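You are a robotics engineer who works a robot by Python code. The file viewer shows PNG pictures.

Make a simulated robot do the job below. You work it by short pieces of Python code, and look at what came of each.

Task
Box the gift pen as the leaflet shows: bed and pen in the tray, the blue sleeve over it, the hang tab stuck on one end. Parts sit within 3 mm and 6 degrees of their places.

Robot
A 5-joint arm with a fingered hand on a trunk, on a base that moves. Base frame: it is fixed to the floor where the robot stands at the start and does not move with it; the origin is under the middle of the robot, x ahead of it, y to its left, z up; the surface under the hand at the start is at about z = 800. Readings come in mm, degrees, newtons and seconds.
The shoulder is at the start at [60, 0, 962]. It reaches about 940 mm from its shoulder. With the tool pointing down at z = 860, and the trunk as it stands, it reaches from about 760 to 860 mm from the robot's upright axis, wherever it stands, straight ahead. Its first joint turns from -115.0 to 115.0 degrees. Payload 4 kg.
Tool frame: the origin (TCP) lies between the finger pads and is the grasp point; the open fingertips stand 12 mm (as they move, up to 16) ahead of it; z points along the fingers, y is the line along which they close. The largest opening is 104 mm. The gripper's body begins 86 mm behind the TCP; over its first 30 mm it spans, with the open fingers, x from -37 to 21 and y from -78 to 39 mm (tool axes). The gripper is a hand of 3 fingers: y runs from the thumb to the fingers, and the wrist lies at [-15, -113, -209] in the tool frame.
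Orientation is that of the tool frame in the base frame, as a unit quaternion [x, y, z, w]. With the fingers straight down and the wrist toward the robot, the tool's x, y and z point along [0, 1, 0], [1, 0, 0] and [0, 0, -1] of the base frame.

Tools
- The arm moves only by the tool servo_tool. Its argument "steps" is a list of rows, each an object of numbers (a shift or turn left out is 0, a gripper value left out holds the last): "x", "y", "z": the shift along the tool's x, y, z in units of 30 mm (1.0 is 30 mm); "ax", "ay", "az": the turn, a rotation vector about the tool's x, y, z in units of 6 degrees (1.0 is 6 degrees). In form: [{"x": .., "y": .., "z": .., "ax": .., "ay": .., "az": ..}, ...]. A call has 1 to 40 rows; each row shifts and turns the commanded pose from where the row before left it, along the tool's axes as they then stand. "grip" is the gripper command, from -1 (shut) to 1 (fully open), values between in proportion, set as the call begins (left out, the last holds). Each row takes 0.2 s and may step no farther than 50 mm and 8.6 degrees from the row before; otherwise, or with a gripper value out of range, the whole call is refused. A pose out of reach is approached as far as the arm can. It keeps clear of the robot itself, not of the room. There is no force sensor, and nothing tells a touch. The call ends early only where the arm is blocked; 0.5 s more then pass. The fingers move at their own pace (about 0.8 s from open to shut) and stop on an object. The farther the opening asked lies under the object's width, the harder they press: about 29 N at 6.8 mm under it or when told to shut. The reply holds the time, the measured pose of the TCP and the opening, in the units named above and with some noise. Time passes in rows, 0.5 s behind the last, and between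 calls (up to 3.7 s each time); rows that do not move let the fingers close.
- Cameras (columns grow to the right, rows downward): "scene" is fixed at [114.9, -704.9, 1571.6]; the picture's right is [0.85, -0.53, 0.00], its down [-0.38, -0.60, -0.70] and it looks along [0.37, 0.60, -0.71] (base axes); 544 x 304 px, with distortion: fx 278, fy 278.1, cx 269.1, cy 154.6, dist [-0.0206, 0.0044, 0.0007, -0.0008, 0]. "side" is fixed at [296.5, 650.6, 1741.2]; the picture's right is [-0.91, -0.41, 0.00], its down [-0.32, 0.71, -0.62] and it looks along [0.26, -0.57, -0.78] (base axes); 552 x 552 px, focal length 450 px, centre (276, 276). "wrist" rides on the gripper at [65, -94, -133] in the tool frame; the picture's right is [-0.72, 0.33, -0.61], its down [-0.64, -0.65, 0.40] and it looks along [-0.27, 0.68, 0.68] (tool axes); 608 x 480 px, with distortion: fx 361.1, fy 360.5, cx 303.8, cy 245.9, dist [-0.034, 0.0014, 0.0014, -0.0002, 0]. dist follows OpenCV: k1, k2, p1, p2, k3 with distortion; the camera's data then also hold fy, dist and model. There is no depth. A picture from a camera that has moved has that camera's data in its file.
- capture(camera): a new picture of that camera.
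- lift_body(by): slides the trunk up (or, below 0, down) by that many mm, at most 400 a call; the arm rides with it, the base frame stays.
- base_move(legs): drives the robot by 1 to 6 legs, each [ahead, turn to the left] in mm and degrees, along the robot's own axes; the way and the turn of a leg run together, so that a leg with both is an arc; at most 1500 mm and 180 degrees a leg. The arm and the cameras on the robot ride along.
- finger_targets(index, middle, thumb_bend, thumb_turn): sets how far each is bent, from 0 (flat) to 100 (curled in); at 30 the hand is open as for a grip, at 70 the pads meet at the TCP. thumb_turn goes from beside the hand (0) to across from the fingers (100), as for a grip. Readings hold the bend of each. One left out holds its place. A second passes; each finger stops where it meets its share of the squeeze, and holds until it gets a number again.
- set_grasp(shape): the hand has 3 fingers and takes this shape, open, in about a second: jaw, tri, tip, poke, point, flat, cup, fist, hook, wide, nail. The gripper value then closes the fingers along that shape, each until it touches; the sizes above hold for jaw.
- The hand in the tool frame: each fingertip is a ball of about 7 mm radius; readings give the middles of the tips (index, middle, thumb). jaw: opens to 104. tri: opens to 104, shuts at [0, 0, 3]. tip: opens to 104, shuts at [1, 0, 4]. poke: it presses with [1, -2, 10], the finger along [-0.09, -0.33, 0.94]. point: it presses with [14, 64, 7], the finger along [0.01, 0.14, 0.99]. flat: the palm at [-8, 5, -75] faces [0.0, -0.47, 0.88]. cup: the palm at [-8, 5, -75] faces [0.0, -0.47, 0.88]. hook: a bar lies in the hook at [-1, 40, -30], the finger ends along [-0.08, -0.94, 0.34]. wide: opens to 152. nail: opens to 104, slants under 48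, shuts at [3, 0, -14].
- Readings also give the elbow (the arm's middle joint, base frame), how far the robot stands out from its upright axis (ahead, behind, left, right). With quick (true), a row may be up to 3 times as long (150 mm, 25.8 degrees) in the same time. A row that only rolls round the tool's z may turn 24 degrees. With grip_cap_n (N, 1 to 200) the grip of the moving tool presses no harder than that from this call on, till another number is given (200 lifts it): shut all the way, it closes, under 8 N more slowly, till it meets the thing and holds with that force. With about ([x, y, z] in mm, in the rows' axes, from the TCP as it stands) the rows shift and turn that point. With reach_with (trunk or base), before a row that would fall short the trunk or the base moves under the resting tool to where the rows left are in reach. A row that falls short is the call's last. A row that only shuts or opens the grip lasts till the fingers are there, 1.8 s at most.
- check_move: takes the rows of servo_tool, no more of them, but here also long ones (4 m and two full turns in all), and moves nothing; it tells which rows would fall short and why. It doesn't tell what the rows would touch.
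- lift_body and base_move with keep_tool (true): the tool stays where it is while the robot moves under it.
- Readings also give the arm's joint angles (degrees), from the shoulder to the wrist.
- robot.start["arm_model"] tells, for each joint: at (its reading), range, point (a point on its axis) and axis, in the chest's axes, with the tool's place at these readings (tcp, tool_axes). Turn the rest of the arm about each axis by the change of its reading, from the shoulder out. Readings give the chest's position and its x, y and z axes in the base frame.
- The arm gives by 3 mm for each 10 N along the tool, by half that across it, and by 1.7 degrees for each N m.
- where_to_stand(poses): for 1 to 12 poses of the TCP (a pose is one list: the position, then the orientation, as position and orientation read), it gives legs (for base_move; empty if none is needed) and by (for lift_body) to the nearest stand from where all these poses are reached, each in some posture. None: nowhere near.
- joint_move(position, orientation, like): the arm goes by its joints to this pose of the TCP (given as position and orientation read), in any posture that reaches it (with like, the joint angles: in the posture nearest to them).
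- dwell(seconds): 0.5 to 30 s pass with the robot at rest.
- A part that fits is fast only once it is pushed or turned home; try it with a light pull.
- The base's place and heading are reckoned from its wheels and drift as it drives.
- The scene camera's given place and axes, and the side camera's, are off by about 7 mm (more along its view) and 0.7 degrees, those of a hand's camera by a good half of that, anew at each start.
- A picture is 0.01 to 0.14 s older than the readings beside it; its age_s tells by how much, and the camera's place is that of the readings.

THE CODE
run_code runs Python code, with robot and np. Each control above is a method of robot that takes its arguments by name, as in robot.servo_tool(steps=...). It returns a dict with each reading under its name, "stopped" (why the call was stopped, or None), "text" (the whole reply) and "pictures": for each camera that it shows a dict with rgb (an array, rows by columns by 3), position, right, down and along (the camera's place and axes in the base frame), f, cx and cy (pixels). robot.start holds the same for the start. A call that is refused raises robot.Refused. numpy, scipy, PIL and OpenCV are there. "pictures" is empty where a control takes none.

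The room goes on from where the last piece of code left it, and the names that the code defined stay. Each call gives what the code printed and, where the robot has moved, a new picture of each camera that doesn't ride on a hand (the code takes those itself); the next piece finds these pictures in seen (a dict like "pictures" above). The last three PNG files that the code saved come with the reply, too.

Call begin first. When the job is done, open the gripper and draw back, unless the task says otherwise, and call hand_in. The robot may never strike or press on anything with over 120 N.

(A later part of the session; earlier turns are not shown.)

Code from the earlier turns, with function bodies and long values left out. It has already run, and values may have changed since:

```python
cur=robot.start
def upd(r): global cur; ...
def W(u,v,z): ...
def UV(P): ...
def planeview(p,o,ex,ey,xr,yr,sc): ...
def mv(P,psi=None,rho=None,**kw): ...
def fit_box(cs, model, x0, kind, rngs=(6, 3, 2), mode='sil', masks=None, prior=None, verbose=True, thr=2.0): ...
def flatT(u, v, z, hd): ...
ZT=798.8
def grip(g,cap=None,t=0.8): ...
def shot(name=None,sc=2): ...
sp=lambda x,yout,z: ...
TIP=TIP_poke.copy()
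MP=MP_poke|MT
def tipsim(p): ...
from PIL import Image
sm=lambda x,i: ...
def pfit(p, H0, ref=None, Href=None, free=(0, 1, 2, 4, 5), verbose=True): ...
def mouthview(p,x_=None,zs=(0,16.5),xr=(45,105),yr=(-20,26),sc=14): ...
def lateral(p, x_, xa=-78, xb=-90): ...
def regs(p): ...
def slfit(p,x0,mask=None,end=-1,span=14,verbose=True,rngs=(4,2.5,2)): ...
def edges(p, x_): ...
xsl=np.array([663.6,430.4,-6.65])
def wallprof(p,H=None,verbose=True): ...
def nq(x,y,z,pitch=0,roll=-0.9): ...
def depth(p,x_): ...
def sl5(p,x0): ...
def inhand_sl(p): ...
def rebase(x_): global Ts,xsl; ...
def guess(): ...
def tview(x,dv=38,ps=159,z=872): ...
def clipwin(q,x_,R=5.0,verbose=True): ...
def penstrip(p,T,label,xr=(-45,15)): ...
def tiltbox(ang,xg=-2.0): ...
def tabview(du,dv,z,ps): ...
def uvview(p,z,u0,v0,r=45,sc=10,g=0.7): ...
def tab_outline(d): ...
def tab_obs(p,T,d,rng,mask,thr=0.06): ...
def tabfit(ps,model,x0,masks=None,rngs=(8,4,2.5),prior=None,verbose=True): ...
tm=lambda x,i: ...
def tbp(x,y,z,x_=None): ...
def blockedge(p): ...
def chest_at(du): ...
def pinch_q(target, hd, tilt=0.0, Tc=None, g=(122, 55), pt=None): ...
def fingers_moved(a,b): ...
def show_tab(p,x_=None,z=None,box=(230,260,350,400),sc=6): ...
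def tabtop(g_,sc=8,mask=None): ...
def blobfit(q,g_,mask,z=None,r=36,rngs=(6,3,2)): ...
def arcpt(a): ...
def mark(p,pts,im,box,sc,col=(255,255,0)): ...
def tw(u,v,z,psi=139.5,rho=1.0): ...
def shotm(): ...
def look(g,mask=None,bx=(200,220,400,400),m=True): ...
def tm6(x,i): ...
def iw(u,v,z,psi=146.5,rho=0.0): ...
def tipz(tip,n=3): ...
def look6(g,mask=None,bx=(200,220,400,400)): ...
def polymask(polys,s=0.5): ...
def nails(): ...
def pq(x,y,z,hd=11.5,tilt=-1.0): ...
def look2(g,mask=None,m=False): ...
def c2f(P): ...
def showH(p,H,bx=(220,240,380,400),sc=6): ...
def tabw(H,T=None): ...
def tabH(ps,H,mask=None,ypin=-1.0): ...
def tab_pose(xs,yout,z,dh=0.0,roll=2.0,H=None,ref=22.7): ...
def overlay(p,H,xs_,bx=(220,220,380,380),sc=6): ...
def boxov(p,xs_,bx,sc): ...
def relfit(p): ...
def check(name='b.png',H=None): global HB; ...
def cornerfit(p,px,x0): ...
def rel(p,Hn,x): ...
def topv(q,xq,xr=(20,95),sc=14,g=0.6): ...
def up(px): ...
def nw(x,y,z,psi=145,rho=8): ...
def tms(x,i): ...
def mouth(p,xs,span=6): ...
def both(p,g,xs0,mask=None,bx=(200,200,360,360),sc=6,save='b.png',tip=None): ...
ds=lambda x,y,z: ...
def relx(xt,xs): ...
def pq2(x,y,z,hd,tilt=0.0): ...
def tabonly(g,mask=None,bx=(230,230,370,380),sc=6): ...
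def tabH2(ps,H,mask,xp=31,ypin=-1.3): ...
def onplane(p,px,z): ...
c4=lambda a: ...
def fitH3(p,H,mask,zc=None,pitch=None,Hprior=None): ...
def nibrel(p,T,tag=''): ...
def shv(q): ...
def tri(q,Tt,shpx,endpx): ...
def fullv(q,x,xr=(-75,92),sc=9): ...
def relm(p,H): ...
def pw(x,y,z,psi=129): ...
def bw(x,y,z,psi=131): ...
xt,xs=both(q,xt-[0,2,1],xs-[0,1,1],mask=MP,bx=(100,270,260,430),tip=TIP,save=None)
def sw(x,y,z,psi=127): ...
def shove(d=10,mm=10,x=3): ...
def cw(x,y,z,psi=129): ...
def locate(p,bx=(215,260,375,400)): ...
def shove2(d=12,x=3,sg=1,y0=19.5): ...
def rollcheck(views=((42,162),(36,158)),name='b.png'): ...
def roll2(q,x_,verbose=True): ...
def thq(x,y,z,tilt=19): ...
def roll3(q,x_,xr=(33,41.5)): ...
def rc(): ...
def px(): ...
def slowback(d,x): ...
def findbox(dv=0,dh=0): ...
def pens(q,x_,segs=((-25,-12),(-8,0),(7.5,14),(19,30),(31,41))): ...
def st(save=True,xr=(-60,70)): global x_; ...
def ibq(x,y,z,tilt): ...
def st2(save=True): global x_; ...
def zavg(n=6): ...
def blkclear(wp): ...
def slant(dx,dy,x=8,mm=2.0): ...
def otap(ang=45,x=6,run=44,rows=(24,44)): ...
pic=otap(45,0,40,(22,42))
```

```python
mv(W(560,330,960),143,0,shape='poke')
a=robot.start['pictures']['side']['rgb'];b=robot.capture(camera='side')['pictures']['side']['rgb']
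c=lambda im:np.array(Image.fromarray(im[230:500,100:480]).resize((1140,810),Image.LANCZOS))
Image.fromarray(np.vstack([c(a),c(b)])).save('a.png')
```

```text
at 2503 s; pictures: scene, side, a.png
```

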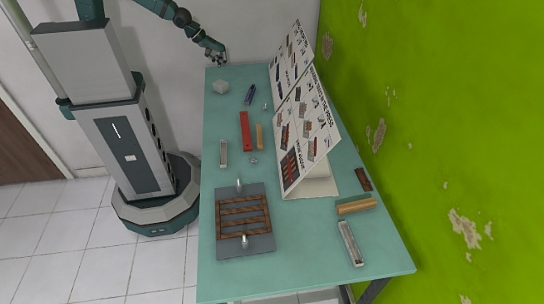

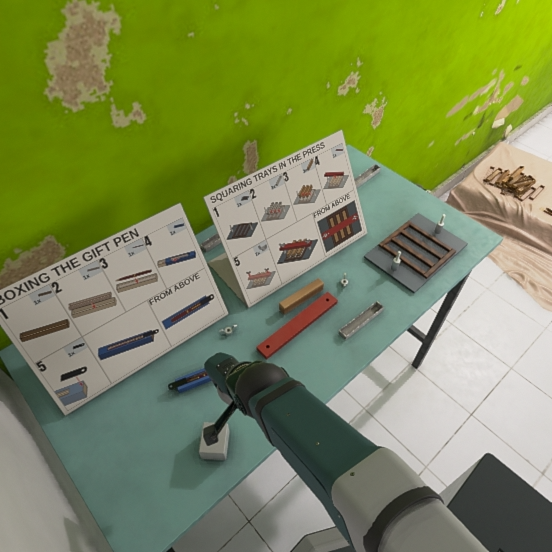

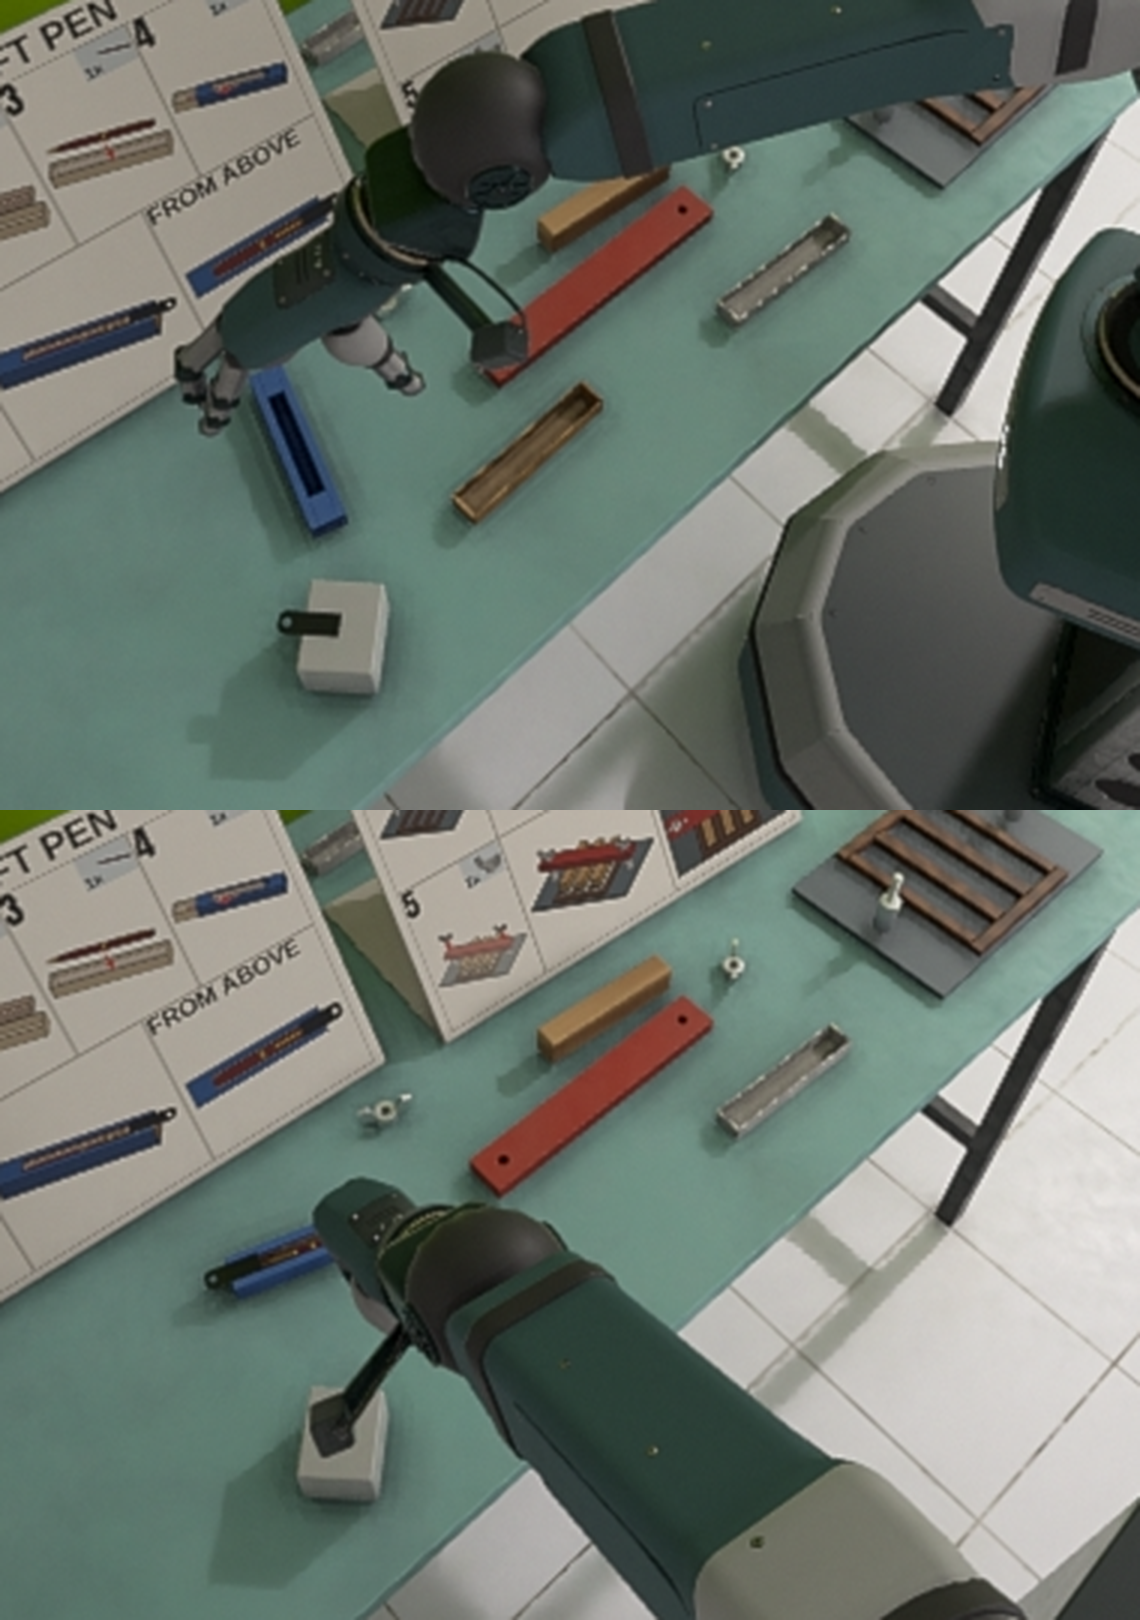

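```python
mv(W(545,440,900),150,0,shape='poke')
q=tview(25);xs0=xsl.copy()
g=np.r_[UV(sp(44.2,0.7,0))[:2],xsl[2]] if len(xt)==3 else xt
print(xt,g)
xt,xs=both(q,g,xs0,mask=MP,tip=TIP,save=None)
Image.fromarray(fullv(q,xs)).save('a.png')
ims=[]
for x,dv,ps in ((-10,30,155),(-100,25,152)):
    p=tview(x,dv,ps,868);ims.append(p['rgb'])
Image.fromarray(np.hstack(ims)).resize((1824,720),Image.LANCZOS).save('b.png')
```

```text
[588.79 439.15   8.24] [574.06 472.71  18.24]
sleeve [531.03 456.28  18.35] tab [572.8  470.74  18.32] mouth far-near -0.17
tab sq x 44.20 yout(0) 0.57 yout(20) 0.56 dh -0.03 | tip x 29.2 yout 38.3 z 52.19
at 2512 s; pictures: scene, side, a.png, b.png
```

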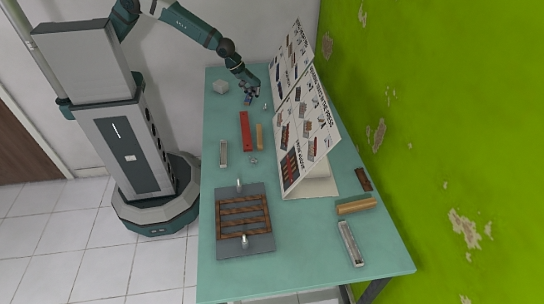

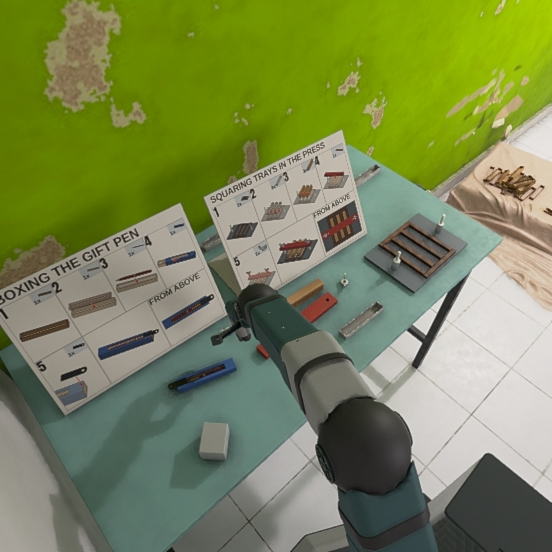

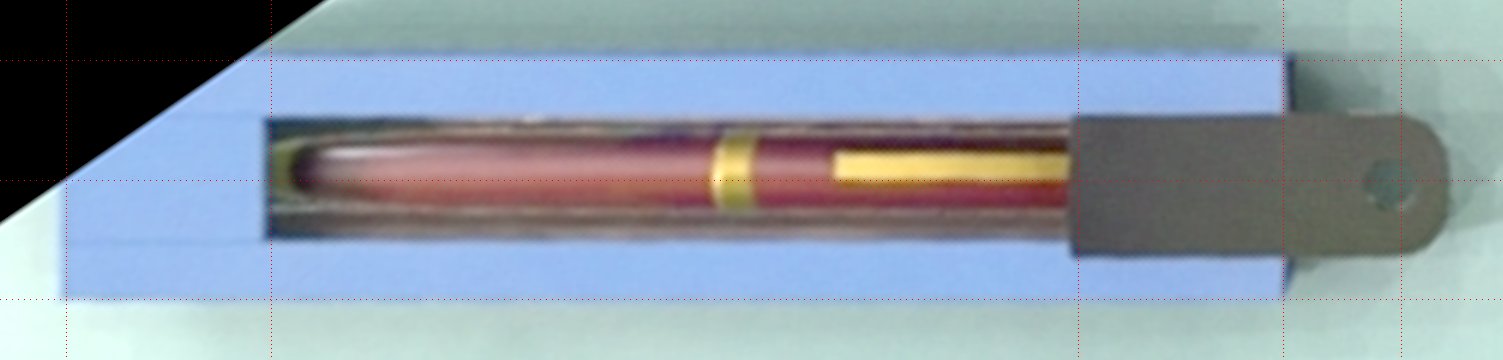

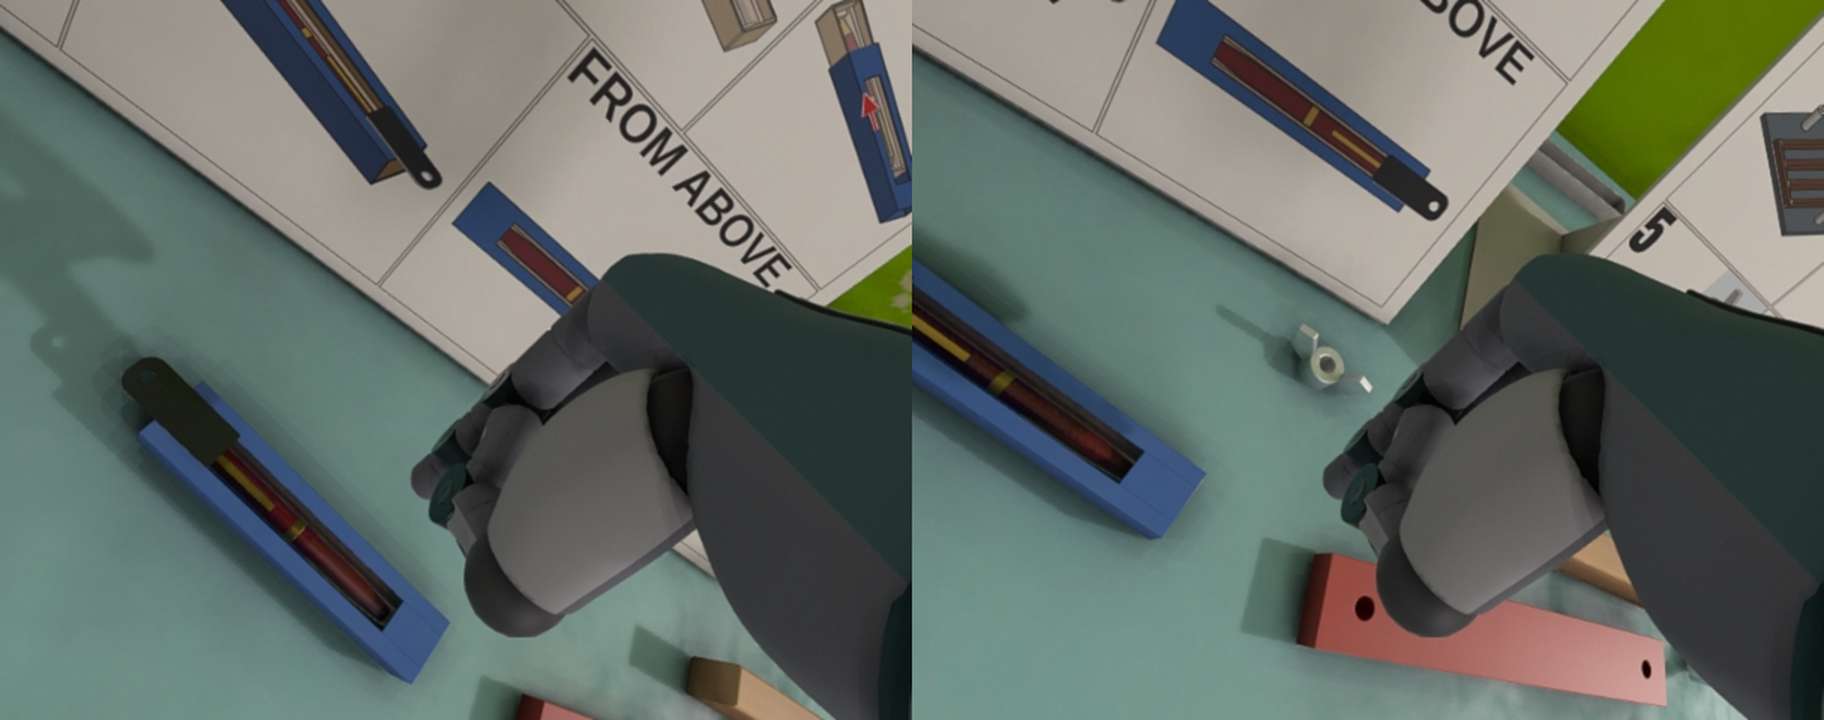

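```python
rebase(xs)
mv(sp(0,20,900),150,0,shape='poke')
p=tview(75,12,146,880)
xs2=fit_box([p],sm,xs,'bg',rngs=(5,3,2),masks=[MP],verbose=False);print(xs2)
h=np.radians(xs2[2]);ax=np.array([np.cos(h),np.sin(h)]);xs2[:2]+=mouth(p,xs2,4)[0]*ax
T=flatT(xs2[0],xs2[1],ZT,xs2[2]);print('cam in box',(np.linalg.inv(T)@np.r_[p['position'],1]).round(0))
o=(T@[67.6,0,9,1])[:3]
im=planeview(p,o,T[:3,1],-T[:3,2],(-22,22),(-15,15),24)
im=np.clip(255*(im/255.)**0.55,0,255).astype(np.uint8)
Image.fromarray(im).save('a.png');Image.fromarray(p['rgb']).resize((1216,960),Image.LANCZOS).save('b.png')
```

```text
[531.02 458.35  17.95]
cam in box [117.  91. 223.   1.]
at 2516 s; pictures: scene, side, a.png, b.png
```

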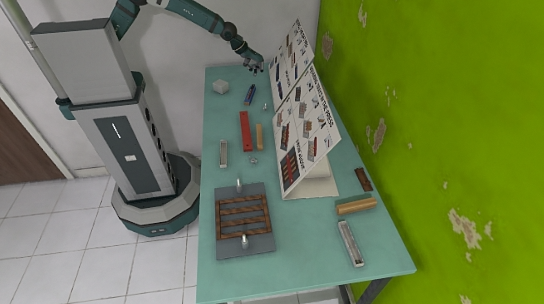

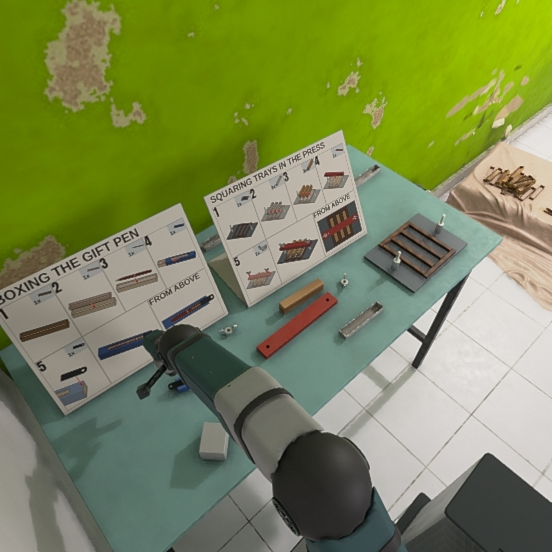

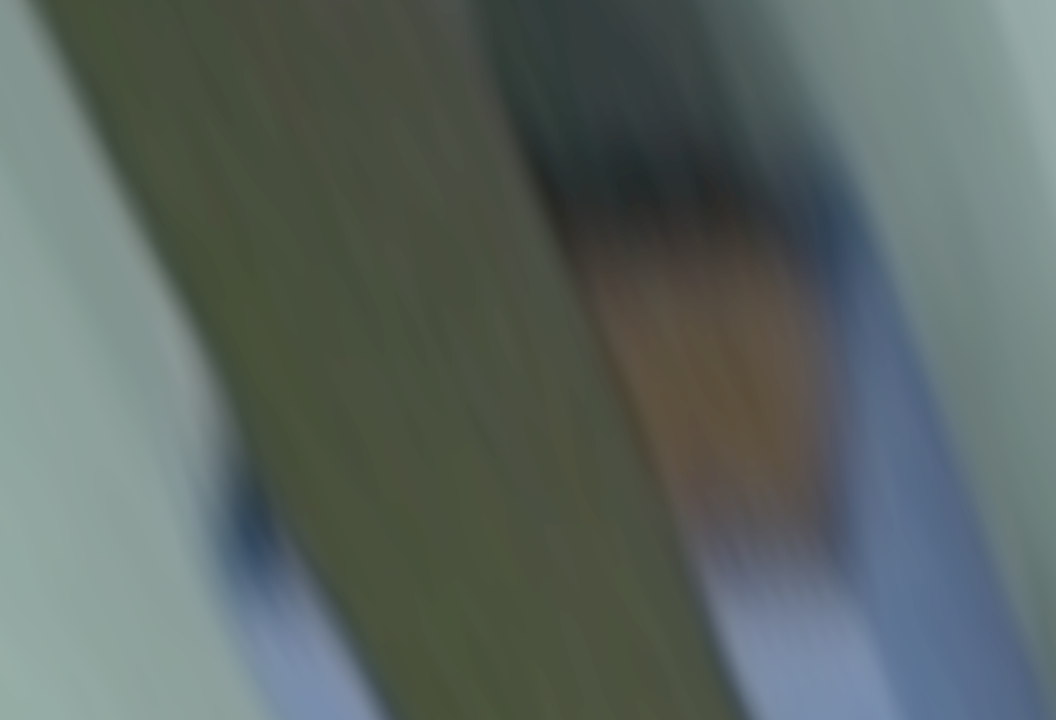

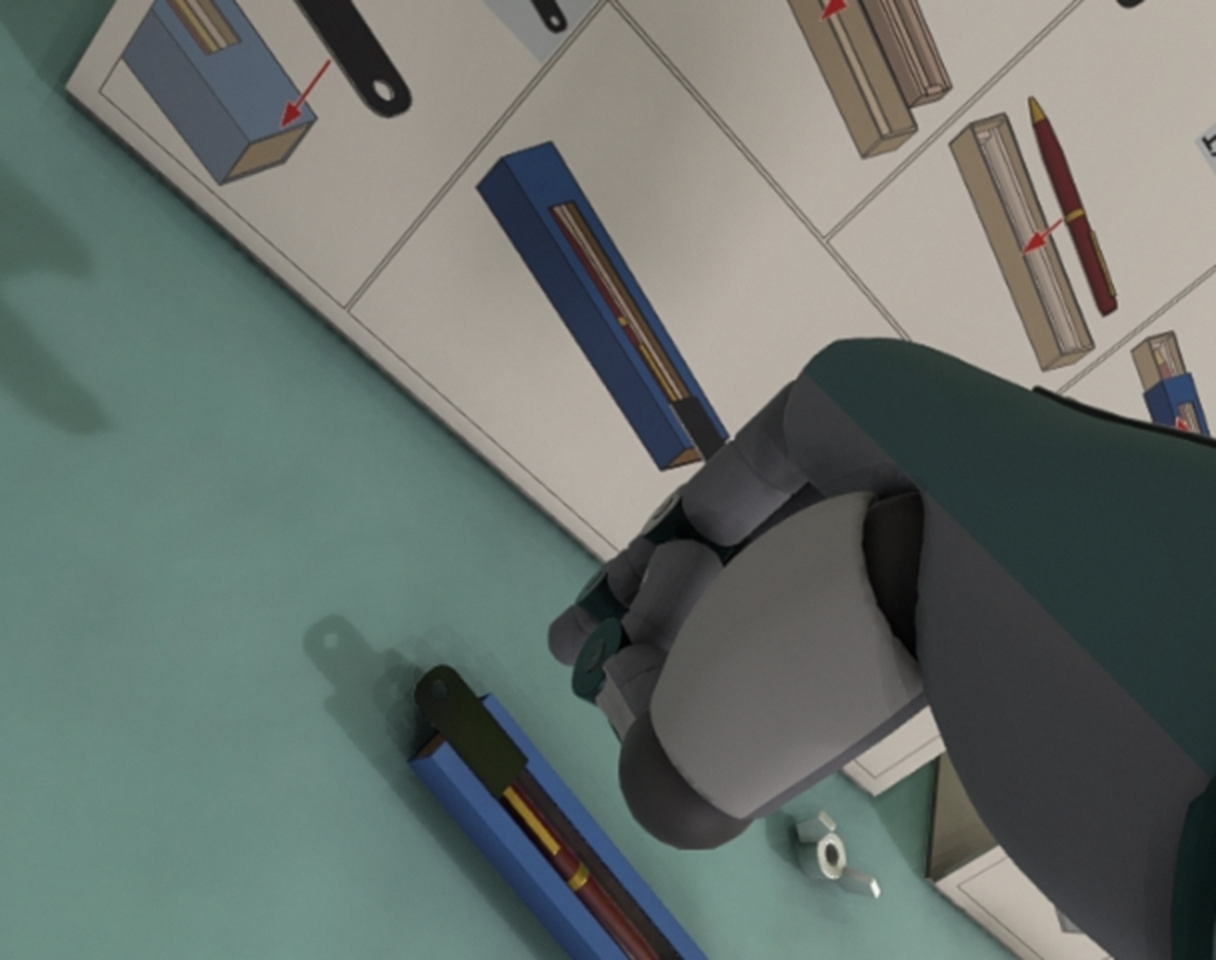

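```python
mv(W(560,430,930),143,0,shape='poke')
mv(W(545,360,975),143,0,shape='jaw')
upd(robot.set_grasp(shape='flat'));upd(robot.dwell(seconds=1.5))
upd(robot.set_grasp(shape='jaw'));grip(1,t=1.5)
mv(W(545,300,1000),143,0,shape='jaw');upd(robot.dwell(seconds=2))
p=shot();Image.fromarray(p['rgb']).save('a.png');print(cur['position'],cur['finger_gap'])
```

```text
grip 1 gap 97.6 [[6.1, 58.9, 2.8], [-11.1, 59.1, 4.1], [0.8, -59.0, 1.4]] [30.0, 30.0, 33.0, 97.0]
[492.3, 378.2, 1000.5] 97.6
at 2532 s; pictures: scene, side, a.png
```

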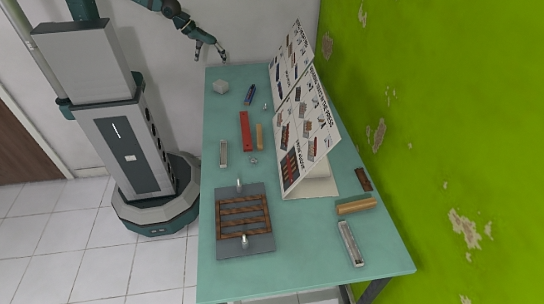

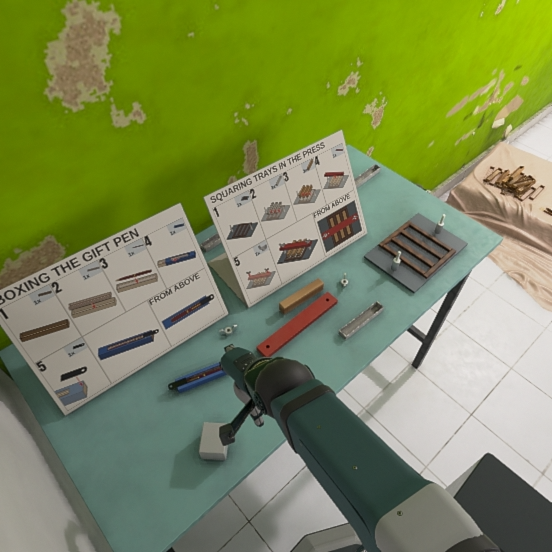

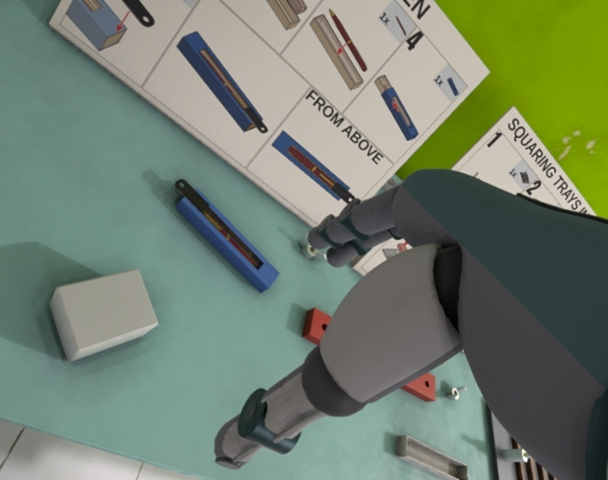

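Request:
hand_in()

```text
Handed in.
```

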